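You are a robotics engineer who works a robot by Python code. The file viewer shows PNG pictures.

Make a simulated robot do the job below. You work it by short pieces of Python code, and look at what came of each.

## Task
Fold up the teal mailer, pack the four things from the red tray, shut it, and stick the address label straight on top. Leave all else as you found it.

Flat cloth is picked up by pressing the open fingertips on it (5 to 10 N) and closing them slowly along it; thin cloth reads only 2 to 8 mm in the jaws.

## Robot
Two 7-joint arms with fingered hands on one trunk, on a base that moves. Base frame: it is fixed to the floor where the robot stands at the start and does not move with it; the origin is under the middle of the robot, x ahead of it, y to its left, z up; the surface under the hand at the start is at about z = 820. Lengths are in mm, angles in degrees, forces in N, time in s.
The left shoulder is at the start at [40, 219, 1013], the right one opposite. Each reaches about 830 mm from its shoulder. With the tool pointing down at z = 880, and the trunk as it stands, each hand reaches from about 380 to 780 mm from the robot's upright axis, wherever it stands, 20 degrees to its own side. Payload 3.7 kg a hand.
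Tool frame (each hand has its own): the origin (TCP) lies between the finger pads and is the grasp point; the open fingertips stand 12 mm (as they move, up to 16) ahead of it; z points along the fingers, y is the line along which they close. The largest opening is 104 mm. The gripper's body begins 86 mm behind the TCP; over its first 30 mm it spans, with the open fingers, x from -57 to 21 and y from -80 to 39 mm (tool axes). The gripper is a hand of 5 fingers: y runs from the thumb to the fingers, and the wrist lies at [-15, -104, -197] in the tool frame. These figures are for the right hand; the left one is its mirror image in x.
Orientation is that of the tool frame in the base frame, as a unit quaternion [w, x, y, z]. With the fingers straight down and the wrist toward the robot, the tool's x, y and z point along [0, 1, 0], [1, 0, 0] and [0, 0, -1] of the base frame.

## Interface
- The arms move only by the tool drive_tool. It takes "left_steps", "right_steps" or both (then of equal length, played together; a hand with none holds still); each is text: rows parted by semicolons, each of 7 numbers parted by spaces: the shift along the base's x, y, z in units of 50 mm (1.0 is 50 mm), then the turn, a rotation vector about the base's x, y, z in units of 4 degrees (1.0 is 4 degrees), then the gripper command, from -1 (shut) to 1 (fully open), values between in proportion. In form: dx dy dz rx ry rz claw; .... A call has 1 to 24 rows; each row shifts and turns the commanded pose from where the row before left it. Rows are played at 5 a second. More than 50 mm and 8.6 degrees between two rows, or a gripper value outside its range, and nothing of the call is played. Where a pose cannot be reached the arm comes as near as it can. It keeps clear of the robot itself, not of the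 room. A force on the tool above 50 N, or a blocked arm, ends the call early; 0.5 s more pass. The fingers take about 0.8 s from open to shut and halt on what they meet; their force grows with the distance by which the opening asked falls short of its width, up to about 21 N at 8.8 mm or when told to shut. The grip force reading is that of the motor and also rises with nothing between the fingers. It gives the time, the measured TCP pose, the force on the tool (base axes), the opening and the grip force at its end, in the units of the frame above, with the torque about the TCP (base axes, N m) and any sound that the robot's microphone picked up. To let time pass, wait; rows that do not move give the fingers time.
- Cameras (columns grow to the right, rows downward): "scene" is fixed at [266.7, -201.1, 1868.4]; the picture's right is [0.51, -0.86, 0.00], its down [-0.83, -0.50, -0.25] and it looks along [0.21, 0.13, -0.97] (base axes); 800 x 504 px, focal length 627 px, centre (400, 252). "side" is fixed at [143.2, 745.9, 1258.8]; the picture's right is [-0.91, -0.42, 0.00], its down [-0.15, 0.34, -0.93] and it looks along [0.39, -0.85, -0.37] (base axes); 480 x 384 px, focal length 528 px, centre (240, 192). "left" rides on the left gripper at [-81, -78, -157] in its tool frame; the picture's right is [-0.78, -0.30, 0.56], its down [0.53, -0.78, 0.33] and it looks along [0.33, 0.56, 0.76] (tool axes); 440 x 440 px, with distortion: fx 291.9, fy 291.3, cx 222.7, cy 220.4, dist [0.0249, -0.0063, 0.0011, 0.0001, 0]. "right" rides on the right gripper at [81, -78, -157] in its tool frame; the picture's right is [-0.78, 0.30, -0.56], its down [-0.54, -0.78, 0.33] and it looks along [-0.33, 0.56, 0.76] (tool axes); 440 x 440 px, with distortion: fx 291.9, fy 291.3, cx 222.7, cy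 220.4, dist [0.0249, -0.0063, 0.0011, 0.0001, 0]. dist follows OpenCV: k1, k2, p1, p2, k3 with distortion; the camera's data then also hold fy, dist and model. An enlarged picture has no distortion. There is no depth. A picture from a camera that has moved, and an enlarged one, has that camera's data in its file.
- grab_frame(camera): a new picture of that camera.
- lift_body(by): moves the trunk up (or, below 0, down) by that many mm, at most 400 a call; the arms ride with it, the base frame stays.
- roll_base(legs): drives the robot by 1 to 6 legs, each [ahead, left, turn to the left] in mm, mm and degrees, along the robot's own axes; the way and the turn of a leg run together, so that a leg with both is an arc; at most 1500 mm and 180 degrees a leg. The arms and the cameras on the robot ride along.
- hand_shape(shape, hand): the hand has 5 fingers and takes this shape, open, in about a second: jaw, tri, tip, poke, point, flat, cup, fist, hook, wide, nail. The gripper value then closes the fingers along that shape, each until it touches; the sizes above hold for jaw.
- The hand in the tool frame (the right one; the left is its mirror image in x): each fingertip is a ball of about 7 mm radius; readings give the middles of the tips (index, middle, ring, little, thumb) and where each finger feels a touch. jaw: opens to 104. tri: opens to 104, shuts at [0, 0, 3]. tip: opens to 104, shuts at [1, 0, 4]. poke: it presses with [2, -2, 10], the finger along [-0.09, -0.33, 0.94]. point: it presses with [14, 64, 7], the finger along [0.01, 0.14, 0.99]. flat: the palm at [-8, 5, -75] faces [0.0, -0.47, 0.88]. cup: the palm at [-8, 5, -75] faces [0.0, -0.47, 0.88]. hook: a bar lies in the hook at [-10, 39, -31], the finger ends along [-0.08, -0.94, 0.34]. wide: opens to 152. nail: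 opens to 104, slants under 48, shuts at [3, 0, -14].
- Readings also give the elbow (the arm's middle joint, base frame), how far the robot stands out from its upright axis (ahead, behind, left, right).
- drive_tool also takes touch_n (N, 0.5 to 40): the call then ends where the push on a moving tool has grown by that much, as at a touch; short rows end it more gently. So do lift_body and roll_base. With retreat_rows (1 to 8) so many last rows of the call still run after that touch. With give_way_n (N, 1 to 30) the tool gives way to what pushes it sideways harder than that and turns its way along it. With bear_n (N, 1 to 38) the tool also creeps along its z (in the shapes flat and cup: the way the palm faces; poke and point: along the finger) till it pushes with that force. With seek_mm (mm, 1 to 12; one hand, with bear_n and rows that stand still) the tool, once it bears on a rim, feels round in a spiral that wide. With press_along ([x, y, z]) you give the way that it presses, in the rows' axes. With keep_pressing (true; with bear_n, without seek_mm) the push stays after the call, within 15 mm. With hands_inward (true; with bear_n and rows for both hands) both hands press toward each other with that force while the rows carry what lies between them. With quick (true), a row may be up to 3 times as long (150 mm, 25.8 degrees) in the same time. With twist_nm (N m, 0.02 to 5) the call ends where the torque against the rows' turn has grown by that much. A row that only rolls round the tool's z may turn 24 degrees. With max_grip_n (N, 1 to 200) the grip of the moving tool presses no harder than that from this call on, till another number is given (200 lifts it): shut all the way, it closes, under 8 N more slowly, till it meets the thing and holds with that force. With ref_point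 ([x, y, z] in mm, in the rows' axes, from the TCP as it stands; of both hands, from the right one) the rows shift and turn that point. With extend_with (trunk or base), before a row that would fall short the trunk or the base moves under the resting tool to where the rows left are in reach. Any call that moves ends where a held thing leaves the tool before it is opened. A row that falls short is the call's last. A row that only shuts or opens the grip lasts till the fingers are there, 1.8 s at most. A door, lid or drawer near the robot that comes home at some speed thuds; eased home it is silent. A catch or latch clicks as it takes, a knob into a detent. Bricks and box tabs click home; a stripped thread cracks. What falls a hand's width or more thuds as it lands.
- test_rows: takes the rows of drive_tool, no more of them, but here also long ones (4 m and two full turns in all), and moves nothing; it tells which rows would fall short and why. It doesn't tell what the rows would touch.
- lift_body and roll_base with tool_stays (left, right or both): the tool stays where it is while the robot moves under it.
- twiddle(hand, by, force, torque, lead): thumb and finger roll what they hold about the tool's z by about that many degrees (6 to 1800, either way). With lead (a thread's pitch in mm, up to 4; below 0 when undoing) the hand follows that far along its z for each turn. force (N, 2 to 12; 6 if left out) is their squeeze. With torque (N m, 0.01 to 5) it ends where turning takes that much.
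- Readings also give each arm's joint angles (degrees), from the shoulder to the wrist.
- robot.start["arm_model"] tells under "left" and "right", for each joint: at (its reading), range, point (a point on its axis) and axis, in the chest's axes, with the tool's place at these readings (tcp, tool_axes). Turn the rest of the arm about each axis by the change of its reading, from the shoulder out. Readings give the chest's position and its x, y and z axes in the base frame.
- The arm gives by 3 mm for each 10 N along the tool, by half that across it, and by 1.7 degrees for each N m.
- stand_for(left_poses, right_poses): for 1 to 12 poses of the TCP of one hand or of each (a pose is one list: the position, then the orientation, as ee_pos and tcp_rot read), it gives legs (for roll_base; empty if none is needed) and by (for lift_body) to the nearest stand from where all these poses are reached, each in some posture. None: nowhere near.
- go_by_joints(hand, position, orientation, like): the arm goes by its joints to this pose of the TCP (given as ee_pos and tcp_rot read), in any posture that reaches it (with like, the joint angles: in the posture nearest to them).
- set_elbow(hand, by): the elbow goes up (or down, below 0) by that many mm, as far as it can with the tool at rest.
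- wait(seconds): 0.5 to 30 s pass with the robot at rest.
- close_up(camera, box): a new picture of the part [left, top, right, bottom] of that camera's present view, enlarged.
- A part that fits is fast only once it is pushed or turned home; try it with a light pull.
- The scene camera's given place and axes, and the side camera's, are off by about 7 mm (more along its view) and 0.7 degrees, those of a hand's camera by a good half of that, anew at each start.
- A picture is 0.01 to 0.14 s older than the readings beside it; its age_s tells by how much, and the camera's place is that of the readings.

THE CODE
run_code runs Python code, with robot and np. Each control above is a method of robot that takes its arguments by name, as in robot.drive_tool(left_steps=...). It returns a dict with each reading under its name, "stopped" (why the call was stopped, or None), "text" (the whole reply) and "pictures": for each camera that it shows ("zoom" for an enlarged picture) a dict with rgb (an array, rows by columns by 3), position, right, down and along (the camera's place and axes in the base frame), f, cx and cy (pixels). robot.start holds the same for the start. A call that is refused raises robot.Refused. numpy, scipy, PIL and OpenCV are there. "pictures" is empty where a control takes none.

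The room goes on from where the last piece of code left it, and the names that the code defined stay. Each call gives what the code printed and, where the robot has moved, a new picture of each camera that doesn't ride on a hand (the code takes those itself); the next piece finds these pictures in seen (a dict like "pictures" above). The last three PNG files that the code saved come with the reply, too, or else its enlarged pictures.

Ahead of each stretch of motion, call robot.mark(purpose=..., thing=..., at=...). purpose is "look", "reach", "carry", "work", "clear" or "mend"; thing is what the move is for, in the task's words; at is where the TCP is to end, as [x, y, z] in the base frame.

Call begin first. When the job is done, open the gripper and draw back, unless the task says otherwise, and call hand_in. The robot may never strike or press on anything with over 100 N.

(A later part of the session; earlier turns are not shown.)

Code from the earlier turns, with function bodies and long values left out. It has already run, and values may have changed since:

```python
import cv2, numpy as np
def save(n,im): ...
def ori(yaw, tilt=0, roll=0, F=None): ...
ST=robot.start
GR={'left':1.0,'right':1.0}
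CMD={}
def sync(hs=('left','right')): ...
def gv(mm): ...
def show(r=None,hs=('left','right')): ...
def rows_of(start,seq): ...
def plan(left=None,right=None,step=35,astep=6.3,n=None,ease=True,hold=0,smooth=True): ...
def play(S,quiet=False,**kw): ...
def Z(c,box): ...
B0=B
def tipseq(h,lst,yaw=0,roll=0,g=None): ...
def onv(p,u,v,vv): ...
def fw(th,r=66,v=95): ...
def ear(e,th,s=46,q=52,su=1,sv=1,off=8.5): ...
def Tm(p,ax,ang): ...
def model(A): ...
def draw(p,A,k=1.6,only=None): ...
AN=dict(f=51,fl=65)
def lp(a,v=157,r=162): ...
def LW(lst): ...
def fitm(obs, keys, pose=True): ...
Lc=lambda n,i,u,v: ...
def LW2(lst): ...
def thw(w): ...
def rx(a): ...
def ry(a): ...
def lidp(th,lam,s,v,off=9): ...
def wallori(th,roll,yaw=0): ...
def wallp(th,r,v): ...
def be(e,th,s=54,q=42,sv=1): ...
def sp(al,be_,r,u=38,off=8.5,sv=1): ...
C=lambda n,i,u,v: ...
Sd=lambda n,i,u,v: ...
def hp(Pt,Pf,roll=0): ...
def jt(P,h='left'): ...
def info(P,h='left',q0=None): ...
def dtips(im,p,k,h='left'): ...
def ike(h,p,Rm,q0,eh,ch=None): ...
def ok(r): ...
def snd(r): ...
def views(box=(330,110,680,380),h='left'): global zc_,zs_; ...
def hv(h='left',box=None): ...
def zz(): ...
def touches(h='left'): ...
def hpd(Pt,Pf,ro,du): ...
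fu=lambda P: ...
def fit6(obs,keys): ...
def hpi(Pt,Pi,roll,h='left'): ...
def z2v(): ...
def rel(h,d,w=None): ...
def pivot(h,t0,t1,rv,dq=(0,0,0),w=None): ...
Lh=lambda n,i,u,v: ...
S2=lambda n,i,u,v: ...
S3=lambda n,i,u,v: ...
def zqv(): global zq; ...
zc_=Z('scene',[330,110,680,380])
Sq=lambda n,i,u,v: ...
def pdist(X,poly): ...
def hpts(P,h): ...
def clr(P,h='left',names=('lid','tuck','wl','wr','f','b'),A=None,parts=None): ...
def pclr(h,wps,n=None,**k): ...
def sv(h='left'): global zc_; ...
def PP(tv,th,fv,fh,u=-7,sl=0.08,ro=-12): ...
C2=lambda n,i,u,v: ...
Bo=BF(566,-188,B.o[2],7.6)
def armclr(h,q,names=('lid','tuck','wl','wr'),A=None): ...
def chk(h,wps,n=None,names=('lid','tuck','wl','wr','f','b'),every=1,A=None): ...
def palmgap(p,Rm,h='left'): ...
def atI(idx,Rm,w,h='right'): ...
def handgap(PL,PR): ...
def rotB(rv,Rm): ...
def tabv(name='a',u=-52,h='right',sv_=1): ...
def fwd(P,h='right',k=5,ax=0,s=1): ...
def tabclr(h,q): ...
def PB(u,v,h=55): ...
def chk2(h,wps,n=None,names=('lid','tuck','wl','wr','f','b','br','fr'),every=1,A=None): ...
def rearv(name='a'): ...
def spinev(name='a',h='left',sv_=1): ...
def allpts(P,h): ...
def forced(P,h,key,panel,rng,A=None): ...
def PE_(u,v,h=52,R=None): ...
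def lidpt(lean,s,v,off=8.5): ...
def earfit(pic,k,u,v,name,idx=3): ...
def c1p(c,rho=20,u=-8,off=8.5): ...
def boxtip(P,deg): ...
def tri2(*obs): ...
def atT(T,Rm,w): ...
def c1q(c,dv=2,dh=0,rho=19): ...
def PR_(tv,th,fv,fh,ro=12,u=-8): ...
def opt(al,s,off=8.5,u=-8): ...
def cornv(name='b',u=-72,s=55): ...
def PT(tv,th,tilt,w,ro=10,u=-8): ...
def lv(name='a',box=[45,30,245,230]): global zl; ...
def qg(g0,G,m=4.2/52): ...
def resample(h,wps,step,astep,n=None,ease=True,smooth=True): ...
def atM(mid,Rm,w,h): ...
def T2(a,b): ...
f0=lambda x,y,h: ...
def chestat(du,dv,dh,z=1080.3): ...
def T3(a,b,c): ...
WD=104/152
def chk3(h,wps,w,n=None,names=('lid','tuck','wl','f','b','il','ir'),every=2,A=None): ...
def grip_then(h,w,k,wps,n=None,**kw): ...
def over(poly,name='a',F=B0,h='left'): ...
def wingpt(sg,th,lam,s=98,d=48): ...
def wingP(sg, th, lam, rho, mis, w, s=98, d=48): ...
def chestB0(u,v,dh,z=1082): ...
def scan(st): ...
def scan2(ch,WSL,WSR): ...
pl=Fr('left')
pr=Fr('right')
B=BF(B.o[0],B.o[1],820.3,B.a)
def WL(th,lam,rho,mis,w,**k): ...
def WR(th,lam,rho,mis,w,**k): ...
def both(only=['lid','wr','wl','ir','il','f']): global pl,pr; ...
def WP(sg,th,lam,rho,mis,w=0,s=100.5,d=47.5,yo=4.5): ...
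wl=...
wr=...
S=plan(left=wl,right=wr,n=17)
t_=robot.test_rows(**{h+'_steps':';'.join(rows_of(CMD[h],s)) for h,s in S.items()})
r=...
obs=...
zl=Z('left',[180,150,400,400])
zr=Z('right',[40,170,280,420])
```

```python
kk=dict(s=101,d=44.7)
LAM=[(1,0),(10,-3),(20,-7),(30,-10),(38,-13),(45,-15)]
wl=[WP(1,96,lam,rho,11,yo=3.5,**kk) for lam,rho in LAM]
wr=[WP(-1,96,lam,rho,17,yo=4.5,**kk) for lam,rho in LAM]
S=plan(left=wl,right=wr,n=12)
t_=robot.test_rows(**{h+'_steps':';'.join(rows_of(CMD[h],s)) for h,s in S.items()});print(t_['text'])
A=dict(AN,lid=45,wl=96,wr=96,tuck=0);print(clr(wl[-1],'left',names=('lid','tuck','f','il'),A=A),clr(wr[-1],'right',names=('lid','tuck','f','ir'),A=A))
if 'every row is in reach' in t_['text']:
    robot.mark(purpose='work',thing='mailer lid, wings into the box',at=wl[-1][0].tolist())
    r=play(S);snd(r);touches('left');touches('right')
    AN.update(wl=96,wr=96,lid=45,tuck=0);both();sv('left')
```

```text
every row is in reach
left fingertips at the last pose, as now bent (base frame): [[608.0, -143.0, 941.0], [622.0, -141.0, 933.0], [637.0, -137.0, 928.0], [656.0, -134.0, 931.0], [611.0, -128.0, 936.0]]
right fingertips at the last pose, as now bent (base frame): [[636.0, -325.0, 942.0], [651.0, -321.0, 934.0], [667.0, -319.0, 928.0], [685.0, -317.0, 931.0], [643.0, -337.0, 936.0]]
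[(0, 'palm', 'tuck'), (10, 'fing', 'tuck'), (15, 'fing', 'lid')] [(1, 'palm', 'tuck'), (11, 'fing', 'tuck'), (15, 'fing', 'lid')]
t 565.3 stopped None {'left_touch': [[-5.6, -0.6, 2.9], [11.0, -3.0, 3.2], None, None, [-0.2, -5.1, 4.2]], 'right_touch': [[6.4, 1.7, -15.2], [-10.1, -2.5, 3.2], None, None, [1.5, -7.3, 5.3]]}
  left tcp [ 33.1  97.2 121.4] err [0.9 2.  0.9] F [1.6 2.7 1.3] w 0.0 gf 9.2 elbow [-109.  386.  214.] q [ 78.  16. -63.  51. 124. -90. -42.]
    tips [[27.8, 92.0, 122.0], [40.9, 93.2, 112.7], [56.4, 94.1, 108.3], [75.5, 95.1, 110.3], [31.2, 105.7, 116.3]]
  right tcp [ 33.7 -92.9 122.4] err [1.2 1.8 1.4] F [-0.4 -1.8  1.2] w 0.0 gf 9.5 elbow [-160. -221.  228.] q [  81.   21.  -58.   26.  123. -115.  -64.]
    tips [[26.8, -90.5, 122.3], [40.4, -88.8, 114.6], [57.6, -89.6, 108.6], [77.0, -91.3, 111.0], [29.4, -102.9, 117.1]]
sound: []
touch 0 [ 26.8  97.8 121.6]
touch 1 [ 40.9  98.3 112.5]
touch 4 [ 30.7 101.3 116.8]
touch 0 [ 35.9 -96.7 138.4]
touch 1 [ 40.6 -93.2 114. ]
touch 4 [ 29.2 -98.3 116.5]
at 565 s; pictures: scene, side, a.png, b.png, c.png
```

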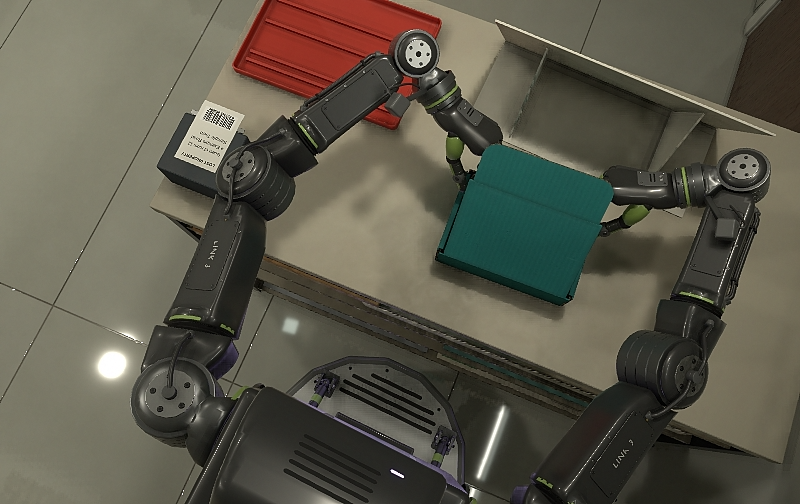

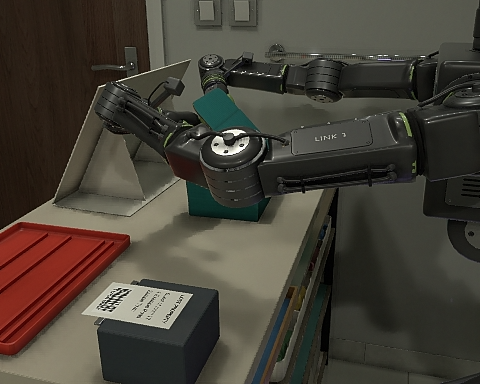

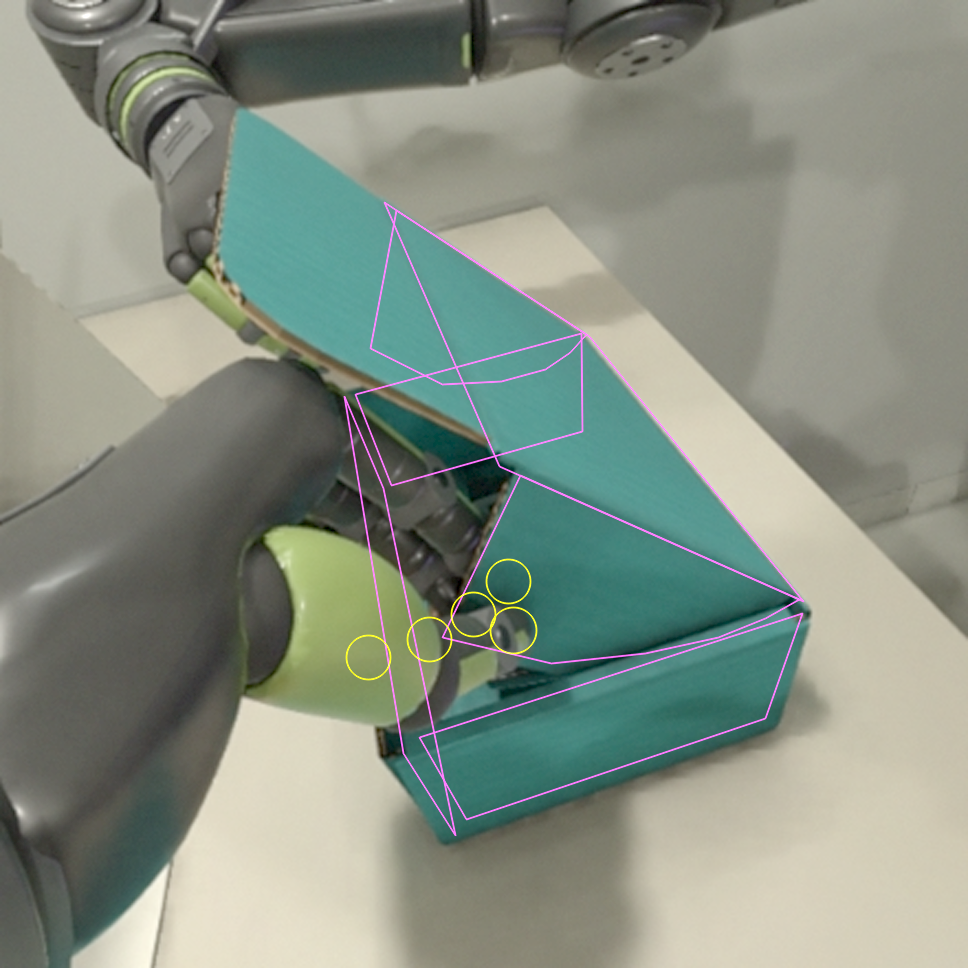

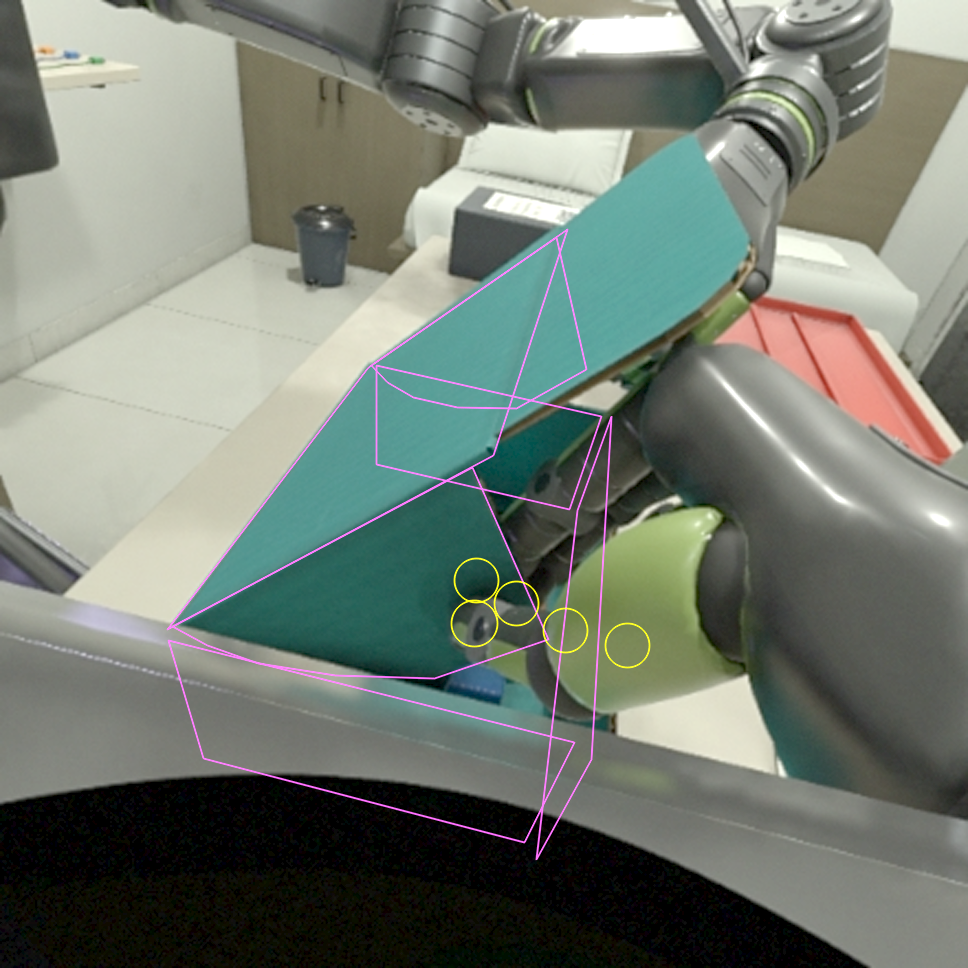

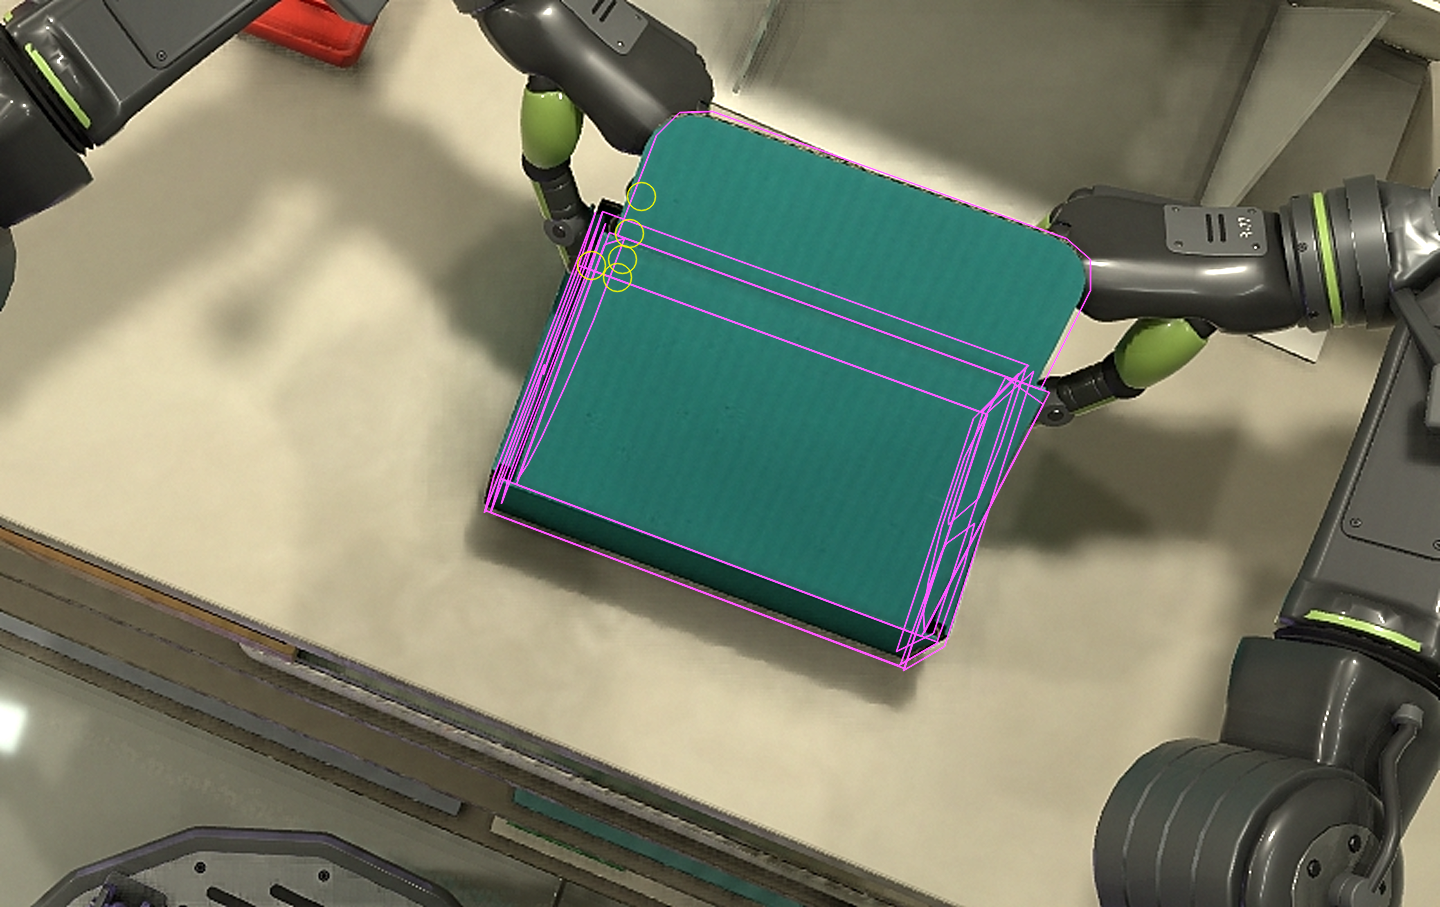

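```python
sync();GR['left']=GR['right']=-1.0
def yawed(h,dyaw,droll=0): return rotB((0,0,dyaw),rotB((0,droll,0),CMD[h][1]))
pL=B.l(CMD['left'][0]);pR=B.l(CMD['right'][0])
wl=[(B.w(pL+[3,4,2]),yawed('left',3),26*WD),(B.w(pL+[27,10,17]),yawed('left',16,-2),26*WD),(B.w([60,160,150]),yawed('left',32,-10),30*WD),(B.w([15,150,205]),ori(-38,2,-8),60*WD),(B.w([-5,55,232]),ori(-12,2,-6),78*WD),(B.w([0,-39,238]),ori(0,2,-5),78*WD)]
wr=[(B.w(pR+[2,-5,2]),yawed('right',-4),26),(B.w(pR+[25,-12,17]),yawed('right',-20,-3),26),(B.w([52,-165,148]),yawed('right',-26,-12),26),(B.w([-50,-185,110]),ori(78,12,6),10),(B.w([-128,-140,50]),ori(88,10,0),0),(B.w([-133,-75,24]),ori(90,10,0),0)]
A=dict(AN,wl=89,wr=89)
chk3('left',wl,28,n=24,every=2,names=('lid','tuck','wl','f','il','ol'),A=A)
chk3('right',wr,22,n=24,every=2,names=('lid','tuck','wr','f','b','or'),A=A)
S=plan(left=wl,right=wr,n=24)
t_=robot.test_rows(**{h+'_steps':';'.join(rows_of(CMD[h],s)) for h,s in S.items()});print(t_['text'])
```

```text
0 [ 35. 101. 123.] [(1, 'palm', 'tuck'), (8, 'thumb', 'wl')] (129, 'tuck') elb [-143.  318.  209.] [77, 18, -63, 54, 124, -88, -40] e0
2 [ 49. 104. 130.] [(8, 'palm', 'tuck'), (11, 'thumb', 'wl')] (141, 'tuck') elb [-147.  335.  210.] [77, 21, -62, 58, 122, -82, -35] e0
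4 [ 60. 109. 139.] [(17, 'palm', 'tuck'), (18, 'fing', 'tuck')] (153, 'tuck') elb [-154.  358.  212.] [77, 26, -62, 64, 120, -75, -29] e0
6 [ 62. 141. 145.] [(24, 'fing', 'wl'), (27, 'fing', 'tuck')] (182, 'tuck') elb [-174.  403.  214.] [77, 35, -62, 76, 115, -68, -21] e0
8 [ 58. 160. 153.] [(34, 'fing', 'tuck'), (38, 'fing', 'wl')] (199, 'tuck') elb [-194.  435.  223.] [78, 42, -64, 88, 108, -61, -10] e0
10 [ 40. 159. 172.] [(24, 'fing', 'tuck'), (34, 'fing', 'lid')] (202, 'tuck') elb [-198.  445.  250.] [84, 44, -68, 98, 97, -62, 10] e0
12 [ 20. 154. 196.] [(26, 'fing', 'tuck'), (29, 'fing', 'lid')] (213, 'tuck') elb [-193.  438.  282.] [92, 42, -70, 105, 87, -69, 29] e0
14 [ 12. 140. 212.] [(25, 'fing', 'tuck'), (30, 'fing', 'lid')] (217, 'tuck') elb [-182.  419.  306.] [97, 38, -73, 107, 81, -75, 45] e0
16 [  4. 104. 224.] [(21, 'fing', 'tuck'), (34, 'fing', 'lid')] (217, 'tuck') elb [-165.  380.  329.] [102, 30, -75, 107, 75, -82, 62] e0
18 [ -4.  63. 231.] [(29, 'fing', 'tuck'), (41, 'fing', 'lid')] (221, 'tuck') elb [-151.  330.  350.] [105, 21, -77, 104, 72, -88, 76] e0
20 [ -6.  24. 235.] [(35, 'fing', 'tuck'), (46, 'fing', 'lid')] (222, 'tuck') elb [-146.  282.  364.] [107, 12, -79, 98, 71, -92, 83] e0
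22 [ -3. -17. 237.] [(36, 'fing', 'tuck'), (48, 'fing', 'lid')] (218, 'tuck') elb [-148.  230.  372.] [109, 3, -81, 88, 70, -94, 87] e0
23 [  0. -39. 238.] [(35, 'fing', 'tuck'), (48, 'fing', 'lid')] (217, 'tuck') elb [-151.  203.  375.] [110, -2, -81, 82, 69, -95, 88] e0
0 [ 34. -95. 123.] [(-1, 'thumb', 'wr'), (2, 'palm', 'tuck')] (110, 'tuck') elb [-173. -311.  226.] [80, 23, -59, 30, 125, -113, -62] e0
2 [ 38. -99. 126.] [(3, 'thumb', 'wr'), (5, 'palm', 'tuck')] (123, 'tuck') elb [-183. -330.  220.] [79, 27, -57, 36, 126, -108, -58] e0
4 [  49. -102.  132.] [(5, 'thumb', 'wr'), (10, 'palm', 'tuck')] (136, 'tuck') elb [-192. -346.  217.] [78, 30, -56, 41, 126, -102, -54] e0
6 [  58. -105.  139.] [(9, 'thumb', 'wr'), (16, 'fing', 'tuck')] (149, 'tuck') elb [-205. -365.  214.] [76, 34, -55, 48, 125, -95, -49] e0
8 [  55. -146.  147.] [(23, 'fing', 'wr'), (24, 'fing', 'tuck')] (191, 'tuck') elb [-231. -400.  215.] [75, 42, -53, 55, 124, -91, -49] e0
10 [  39. -177.  144.] [(43, 'fing', 'tuck'), (45, 'fing', 'wr')] (216, 'tuck') elb [-254. -423.  216.] [74, 48, -52, 62, 123, -90, -52] e0
12 [ -13. -186.  126.] [(46, 'fing', 'lid'), (46, 'fing', 'wr')] (221, 'lid') elb [-302. -457.  210.] [68, 58, -51, 79, 123, -87, -54] e0
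14 [ -60. -183.  105.] [(45, 'fing', 'lid'), (45, 'fing', 'wr')] (215, 'lid') elb [-345. -479.  211.] [62, 66, -51, 93, 124, -82, -57] e0
16 [ -98. -167.   79.] [(26, 'fing', 'or'), (29, 'fing', 'b')] (202, 'lid') elb [-375. -491.  214.] [56, 72, -51, 103, 125, -76, -61] e0
18 [-124. -147.   56.] [(9, 'fing', 'or'), (11, 'fing', 'b')] (184, 'lid') elb [-389. -494.  215.] [53, 74, -53, 111, 123, -70, -63] e0
20 [-133. -124.   41.] [(7, 'fing', 'b'), (7, 'fing', 'lid')] (162, 'lid') elb [-385. -492.  208.] [51, 73, -54, 114, 120, -67, -62] e0
22 [-135.  -92.   29.] [(10, 'fing', 'b'), (11, 'fing', 'lid')] (133, 'lid') elb [-369. -484.  194.] [51, 69, -56, 117, 115, -65, -58] e0
23 [-133.  -75.   24.] [(8, 'fing', 'b'), (8, 'fing', 'lid')] (117, 'lid') elb [-357. -478.  186.] [52, 66, -57, 118, 113, -64, -55] e0
every row is in reach
left fingertips at the last pose, as now bent (base frame): [[608.0, -282.0, 1054.0], [603.0, -266.0, 1053.0], [599.0, -251.0, 1056.0], [597.0, -235.0, 1066.0], [593.0, -279.0, 1055.0]]
right fingertips at the last pose, as now bent (base frame): [[470.0, -333.0, 840.0], [486.0, -330.0, 840.0], [504.0, -330.0, 844.0], [518.0, -329.0, 856.0], [476.0, -346.0, 839.0]]
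at 565 s; pictures: scene, side
```

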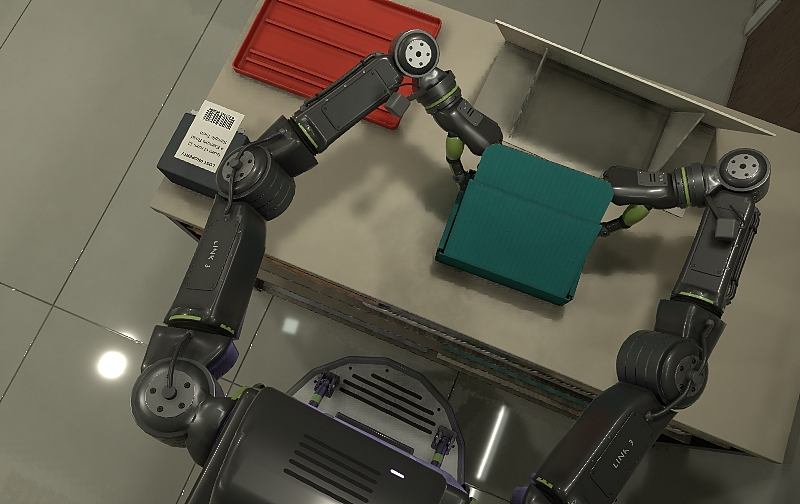

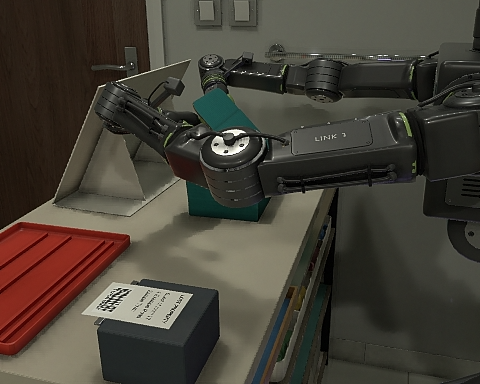

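```python
wr=[(B.w(pR+[2,-5,2]),yawed('right',-4),26),(B.w(pR+[25,-12,17]),yawed('right',-20,-3),26),(B.w([52,-162,148]),yawed('right',-24,-12),26),(B.w([-20,-158,150]),ori(78,4,6),10),(B.w([-105,-100,130]),ori(86,-4,0),0),(B.w([-134,-55,70]),ori(90,-4,0),0),(B.w([-130,-45,24]),ori(90,-2,0),0)]
wl[-2]=(B.w([-5,60,232]),ori(-14,2,-6),78*WD);wl[-1]=(B.w([0,-15,238]),ori(0,2,-5),78*WD)
chk3('right',wr,22,n=24,every=2,names=('lid','tuck','wr','f','b','or'),A=A)
S=plan(left=wl,right=wr,n=24)
print([handgap((a[0],a[1],60),(b[0],b[1],10)) for a,b in list(zip(S['left'],S['right']))[13::2]])
t_=robot.test_rows(**{h+'_steps':';'.join(rows_of(CMD[h],s)) for h,s in S.items()});print(t_['text'])
print(Bo.l(ST['right_elbow']),B0.l(ST['right_elbow']))
print(handgap((B.w([20,-15,135]),ori(0,-10,-5),78),wr[-1]),handgap((B.w([25,-15,95]),ori(0,-10,-5),78),wr[-1]),handgap((B.w([25,-15,95]),ori(0,5,-5),78),wr[-1]))
```

```text
0 [ 34. -96. 123.] [(0, 'thumb', 'wr'), (2, 'palm', 'tuck')] (111, 'tuck') elb [-174. -312.  225.] [80, 23, -57, 30, 124, -113, -62] e0
2 [ 39. -99. 127.] [(3, 'thumb', 'wr'), (5, 'palm', 'tuck')] (126, 'tuck') elb [-185. -333.  218.] [78, 27, -56, 37, 125, -107, -57] e0
4 [  52. -102.  134.] [(5, 'thumb', 'wr'), (12, 'palm', 'tuck')] (140, 'tuck') elb [-194. -350.  215.] [77, 31, -55, 42, 125, -101, -52] e0
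6 [  58. -113.  142.] [(15, 'fing', 'tuck'), (15, 'fing', 'wr')] (158, 'tuck') elb [-212. -375.  212.] [76, 36, -53, 51, 124, -93, -48] e0
8 [  52. -163.  148.] [(34, 'fing', 'tuck'), (36, 'fing', 'wr')] (205, 'tuck') elb [-238. -407.  216.] [75, 44, -52, 57, 122, -92, -52] e0
10 [  28. -164.  149.] [(24, 'fing', 'tuck'), (26, 'fing', 'lid')] (197, 'tuck') elb [-252. -422.  223.] [76, 48, -53, 67, 119, -92, -50] e0
12 [ -13. -159.  150.] [(18, 'fing', 'lid'), (18, 'fing', 'wr')] (188, 'tuck') elb [-277. -443.  227.] [76, 54, -54, 83, 115, -91, -46] e0
14 [ -57. -140.  146.] [(17, 'fing', 'lid'), (17, 'fing', 'wr')] (181, 'tuck') elb [-298. -458.  229.] [74, 58, -54, 98, 114, -89, -42] e0
16 [ -99. -106.  133.] [(26, 'fing', 'lid'), (28, 'fing', 'wr')] (174, 'tuck') elb [-305. -462.  228.] [73, 60, -55, 112, 111, -85, -36] e0
18 [-122.  -79.  111.] [(28, 'fing', 'lid'), (29, 'fing', 'b')] (160, 'lid') elb [-304. -460.  219.] [71, 59, -57, 119, 108, -82, -33] e0
20 [-134.  -57.   76.] [(13, 'fing', 'b'), (13, 'fing', 'lid')] (136, 'lid') elb [-301. -455.  204.] [67, 58, -59, 122, 103, -78, -32] e0
22 [-132.  -48.   42.] [(7, 'fing', 'b'), (9, 'fing', 'lid')] (109, 'lid') elb [-303. -453.  189.] [63, 57, -62, 122, 99, -73, -34] e0
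23 [-130.  -45.   24.] [(4, 'fing', 'b'), (4, 'fing', 'lid')] (95, 'lid') elb [-306. -452.  181.] [61, 57, -63, 121, 98, -71, -36] e0
[(233, 'fing', 'fing'), (196, 'fing', 'fing'), (155, 'fing', 'fing'), (110, 'thumb', 'fing'), (99, 'thumb', 'palm'), (86, 'thumb', 'wrist')]
every row is in reach
left fingertips at the last pose, as now bent (base frame): [[604.0, -259.0, 1055.0], [599.0, -242.0, 1053.0], [595.0, -228.0, 1056.0], [593.0, -212.0, 1066.0], [589.0, -256.0, 1055.0]]
right fingertips at the last pose, as now bent (base frame): [[468.0, -303.0, 840.0], [484.0, -301.0, 840.0], [502.0, -300.0, 844.0], [516.0, -296.0, 856.0], [474.0, -316.0, 841.0]]
[-129.9 -279.1  230.1] [-175.  -299.1  230.1]
(51, 'thumb', 'palm') (45, 'thumb', 'palm') (9, 'cam', 'wrist')
at 565 s; pictures: scene, side
```

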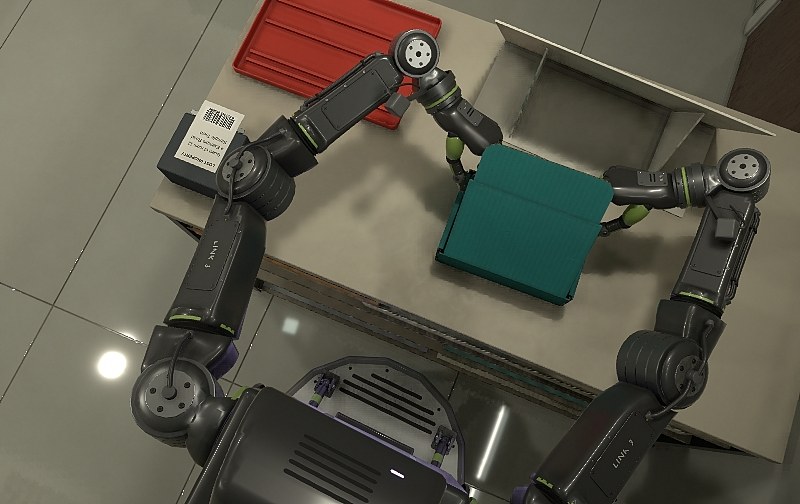

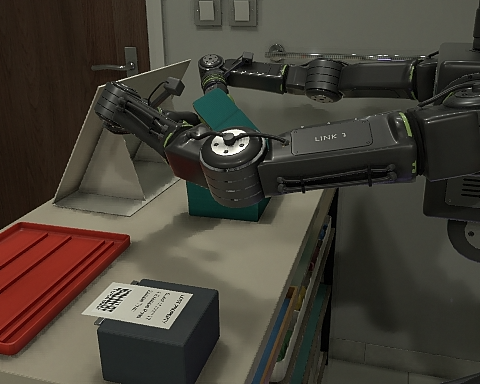

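```python
robot.mark(purpose='clear',thing='wings of the mailer lid',at=wl[2][0].tolist())
GR['left']=gv(26*WD);GR['right']=gv(26)
S=plan(left=wl[:3],right=wr[:3],n=10)
for h in S: S[h]=[(CMD[h][0],CMD[h][1],GR[h])]*1+S[h]
r=play(S,max_grip_n=200);snd(r)
AN.update(wl=89,wr=89);both();sv('left')
```

```text
t 568.8 stopped None {}
  left tcp [ 60.2 158.9 152.6] err [ 0.2 -1.1  2.6] F [ 0.8 -0.2  0.6] w 27.3 gf 0.0 elbow [-156.  510.  219.] q [ 78.  41. -64.  86. 110. -62. -13.]
    tips [[63.6, 138.8, 155.6], [78.6, 144.9, 150.2], [93.6, 152.7, 148.5], [109.8, 162.2, 154.5], [49.5, 174.7, 143.7]]
  right tcp [  51.6 -162.9  148.2] err [-0.4 -0.9  0.2] F [-0.7 -0.3  0.9] w 27.0 gf 0.1 elbow [-228. -326.  208.] q [ 74.  44. -49.  57. 122. -92. -51.]
    tips [[52.9, -142.2, 153.4], [68.4, -147.3, 147.5], [85.0, -153.7, 146.5], [101.0, -160.5, 153.3], [42.9, -179.6, 138.7]]
sound: []
at 569 s; pictures: scene, side, a.png, b.png, c.png
```

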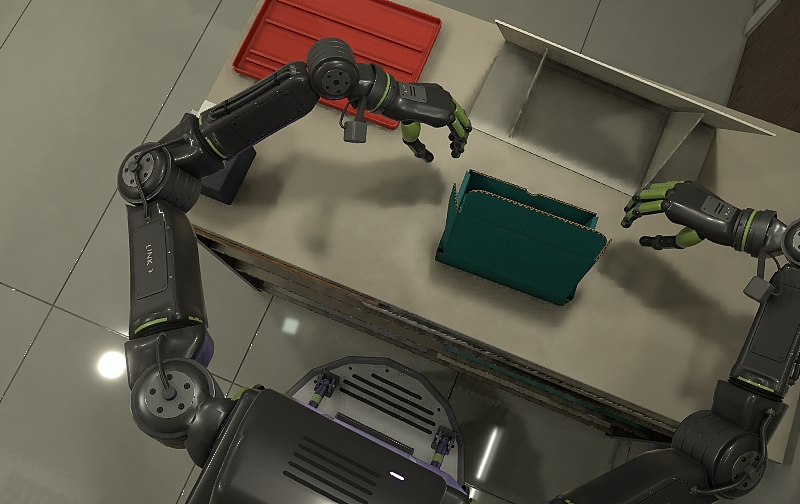

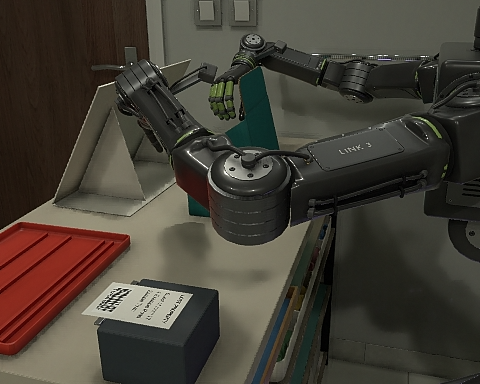

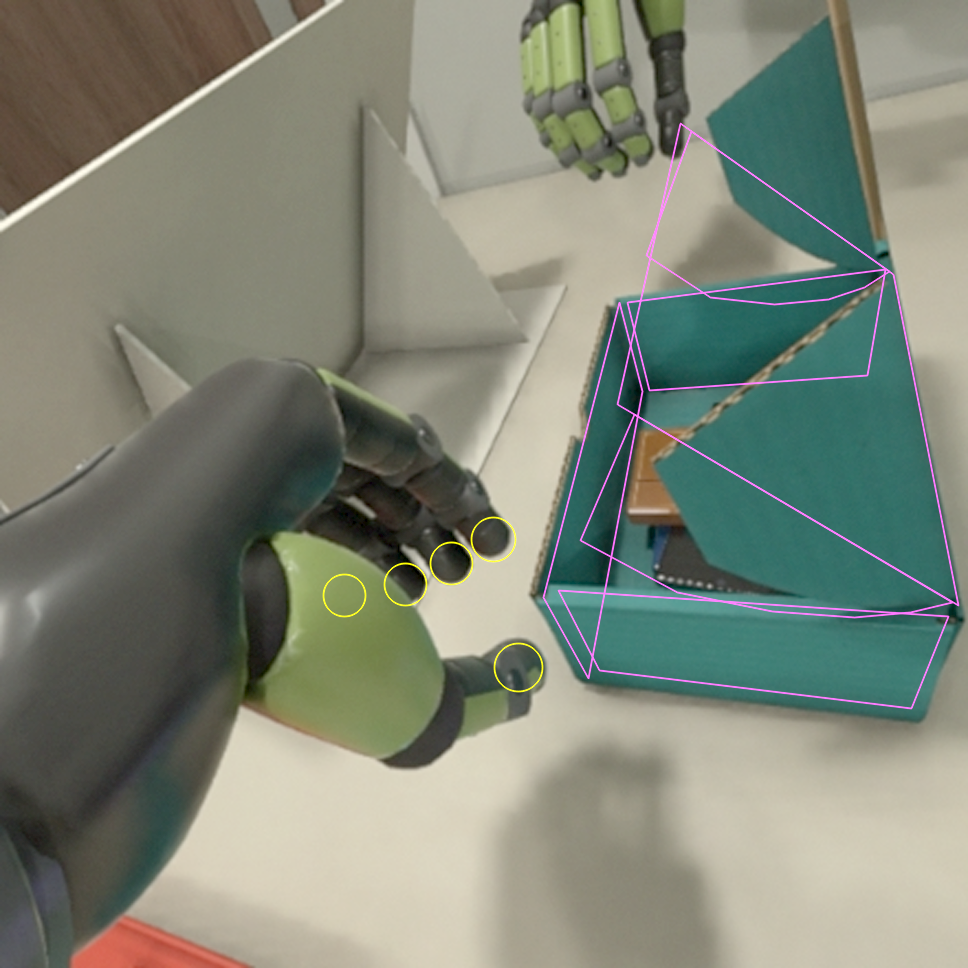

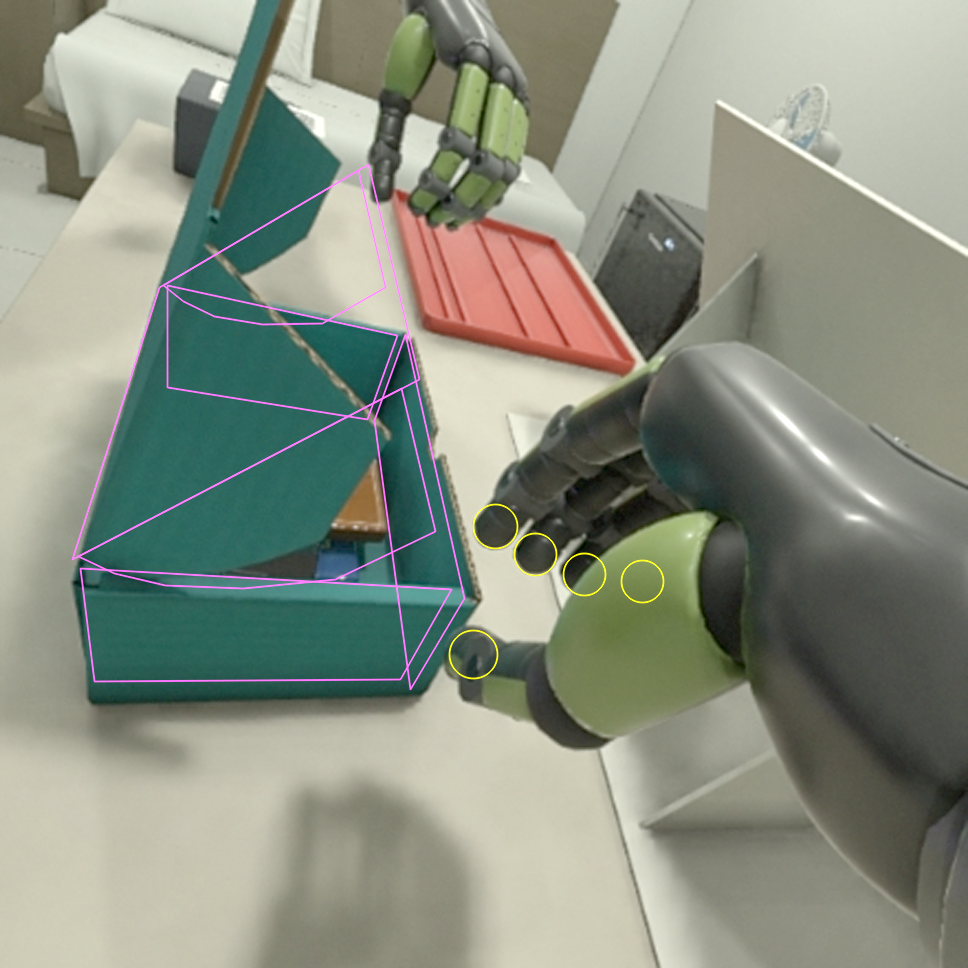

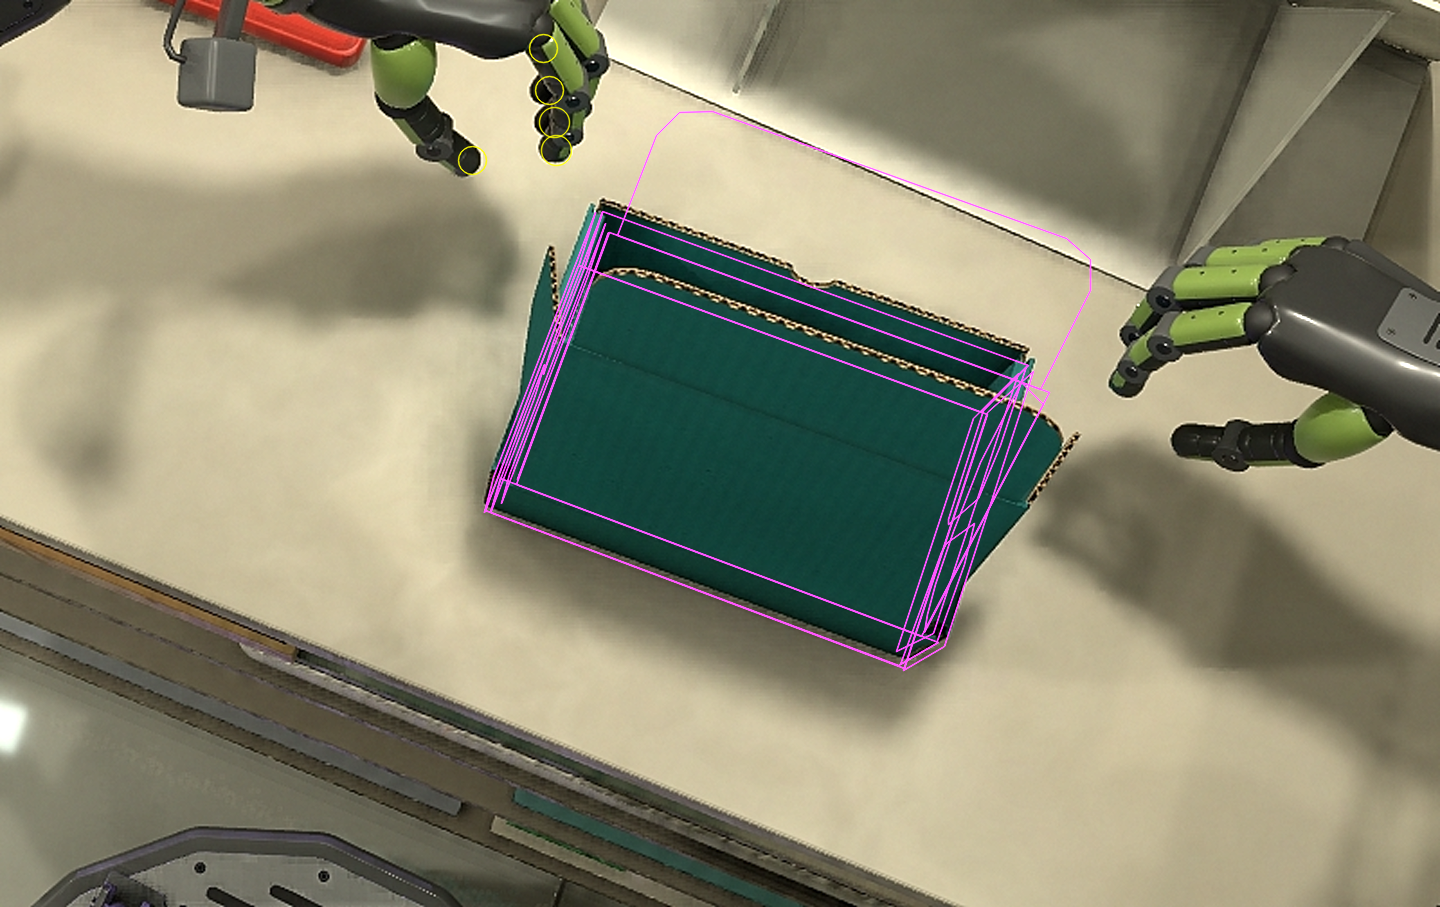

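```python
AN.update(lid=13,wl=68,wr=68,tuck=0)
obs=[(pl,2.2,'base',3,920,718),(pl,2.2,'base',0,578,680),(pl,2.2,'f',1,533,595),(pl,2.2,'f',2,609,307),(pl,2.2,'wl',6,881,281),(pl,2.2,'wl',5,656,461),(pl,2.2,'wl',4,708,565),(pl,2.2,'wr',5,708,120),(pl,2.2,'wr',4,733,200),
(pr,2.2,'base',2,92,700),(pr,2.2,'base',1,412,697),(pr,2.2,'f',2,478,598),(pr,2.2,'f',1,412,338),(pr,2.2,'wr',6,208,245),(pr,2.2,'wr',5,388,437),(pr,2.2,'wr',4,328,531),(pr,2.2,'wl',5,339,163),(pr,2.2,'wl',4,305,238),
(zc_,1.8,'wl',5,551,247),(zc_,1.8,'wr',5,1078,434),(zc_,1.8,'f',1,600,202),(zc_,1.8,'f',2,1028,351)]
fitm(obs,['lid','wl','wr','f']);print(B.o,B.a)
both(only=['base','lid','wr','wl','ir','il','f','tuck']);sv('left')
```

```text
shift [-0.3 -1.   0.5] {'lid': 14.7, 'wl': 71.5, 'wr': 72.8, 'f': 82.7} res [5.0, 2.7, 5.8, 1.6, -0.1, 0.5, -0.4, -2.2, 1.3, 0.7, -1.3, 2.7, 0.1, -0.0, -2.4, -0.4, -0.4, 0.3, -6.9, 1.5, -0.0, -0.9, 0.3, 0.7, -0.2, -0.9, -0.5, -1.4, 1.3, -0.7, -1.2, 0.7, 1.8, -1.7, 1.3, -3.8, 2.0, -0.7, 1.7, -1.2, 3.0, 0.2, 1.9, 0.8]
[ 596.2 -239.1  820.3] 9.759941413697273
at 569 s; pictures: a.png, b.png, c.png
```

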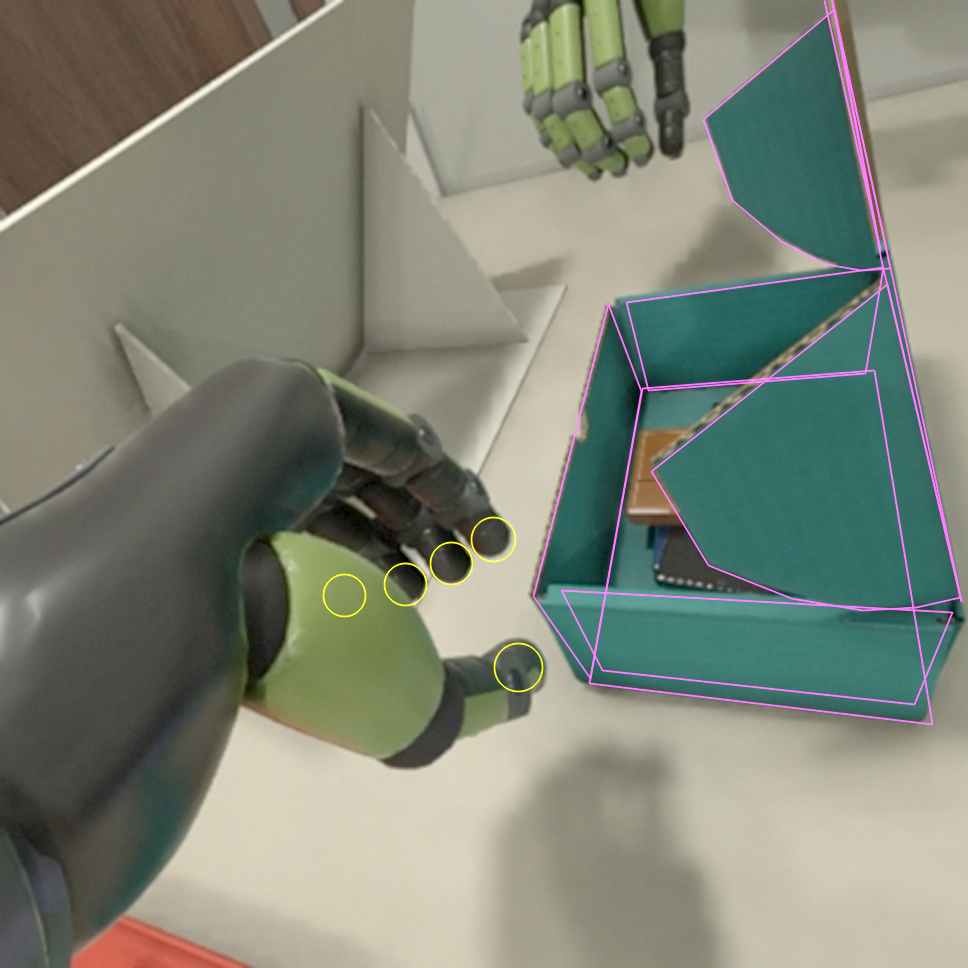

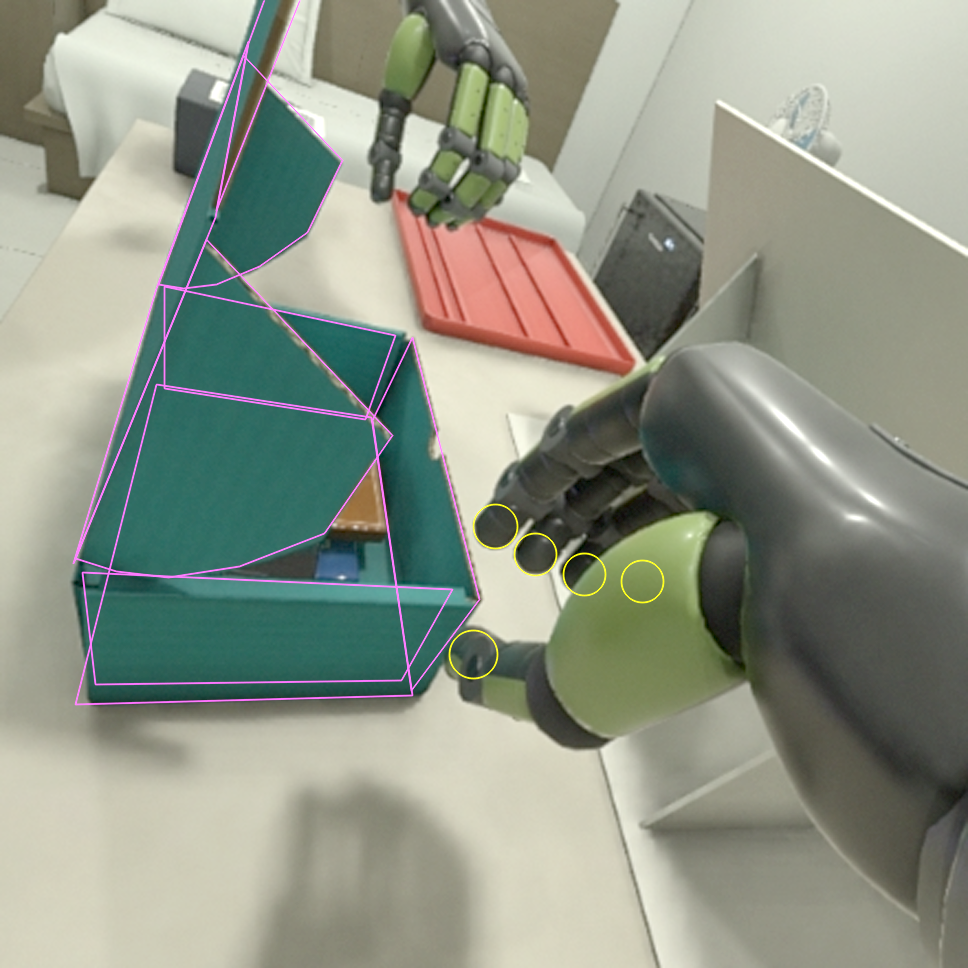

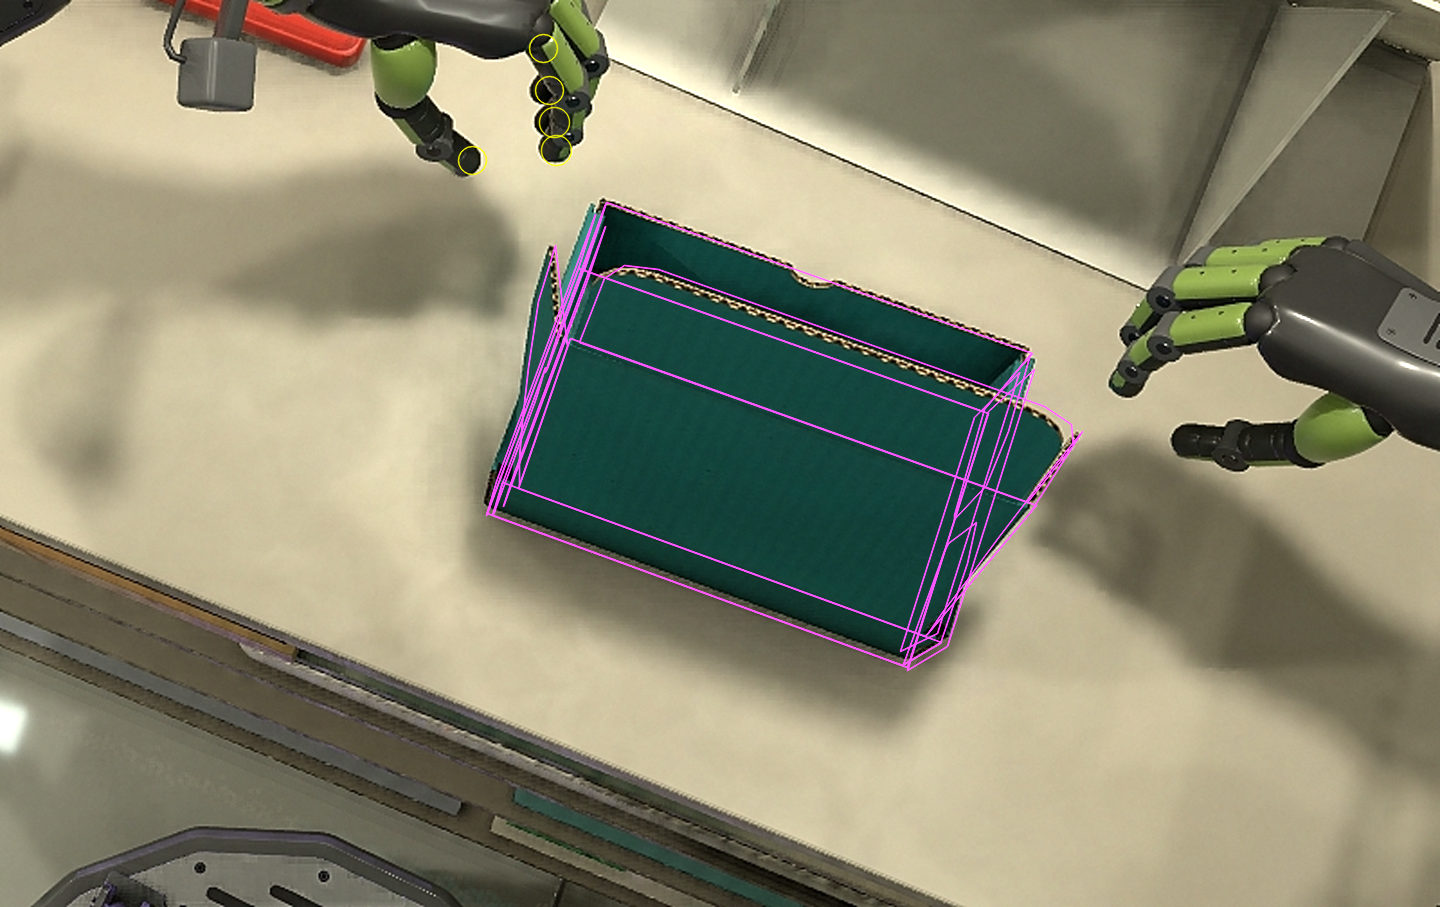

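```python
fitm(obs,['lid','wl','wr','f','b']);print(B.o,B.a)
tabv('a',u=48,h='left',sv_=-1)
z1=Z('right',[20,230,130,340]);save('b',np.clip(255*(draw(z1,AN,2.3,only=['b','or','base','ir','wr','br'])/255.)**.6*1.3,0,255))
z2=Z('left',[330,230,440,340]);save('c',np.clip(255*(draw(z2,AN,2.3,only=['b','ol','base','il','wl','bl'])/255.)**.6*1.3,0,255))
```

```text
shift [4.9 0.2 0. ] {'lid': 19.7, 'wl': 72.3, 'wr': 72.7, 'f': 86.5, 'b': 84.9} res [-0.8, 2.2, 1.1, 1.3, -0.1, 0.5, -0.4, -2.5, 1.8, 1.2, -0.7, 2.8, 0.9, -0.1, -1.8, 0.5, 0.5, 1.0, -1.1, 1.2, 4.7, -1.3, 0.3, 0.2, -0.3, -1.5, -0.8, -1.1, 0.5, -0.3, -2.3, 1.0, 1.2, -0.6, 0.5, -2.8, 2.5, 0.2, 1.0, -0.6, 2.7, 0.1, 1.8, 0.6]
[ 600.9 -238.1  820.3] 9.791150878497334
[[-15.8, 1.1], [1.4, -10.2], [-2.0, -11.8]]
at 569 s; pictures: a.png, b.png, c.png
```

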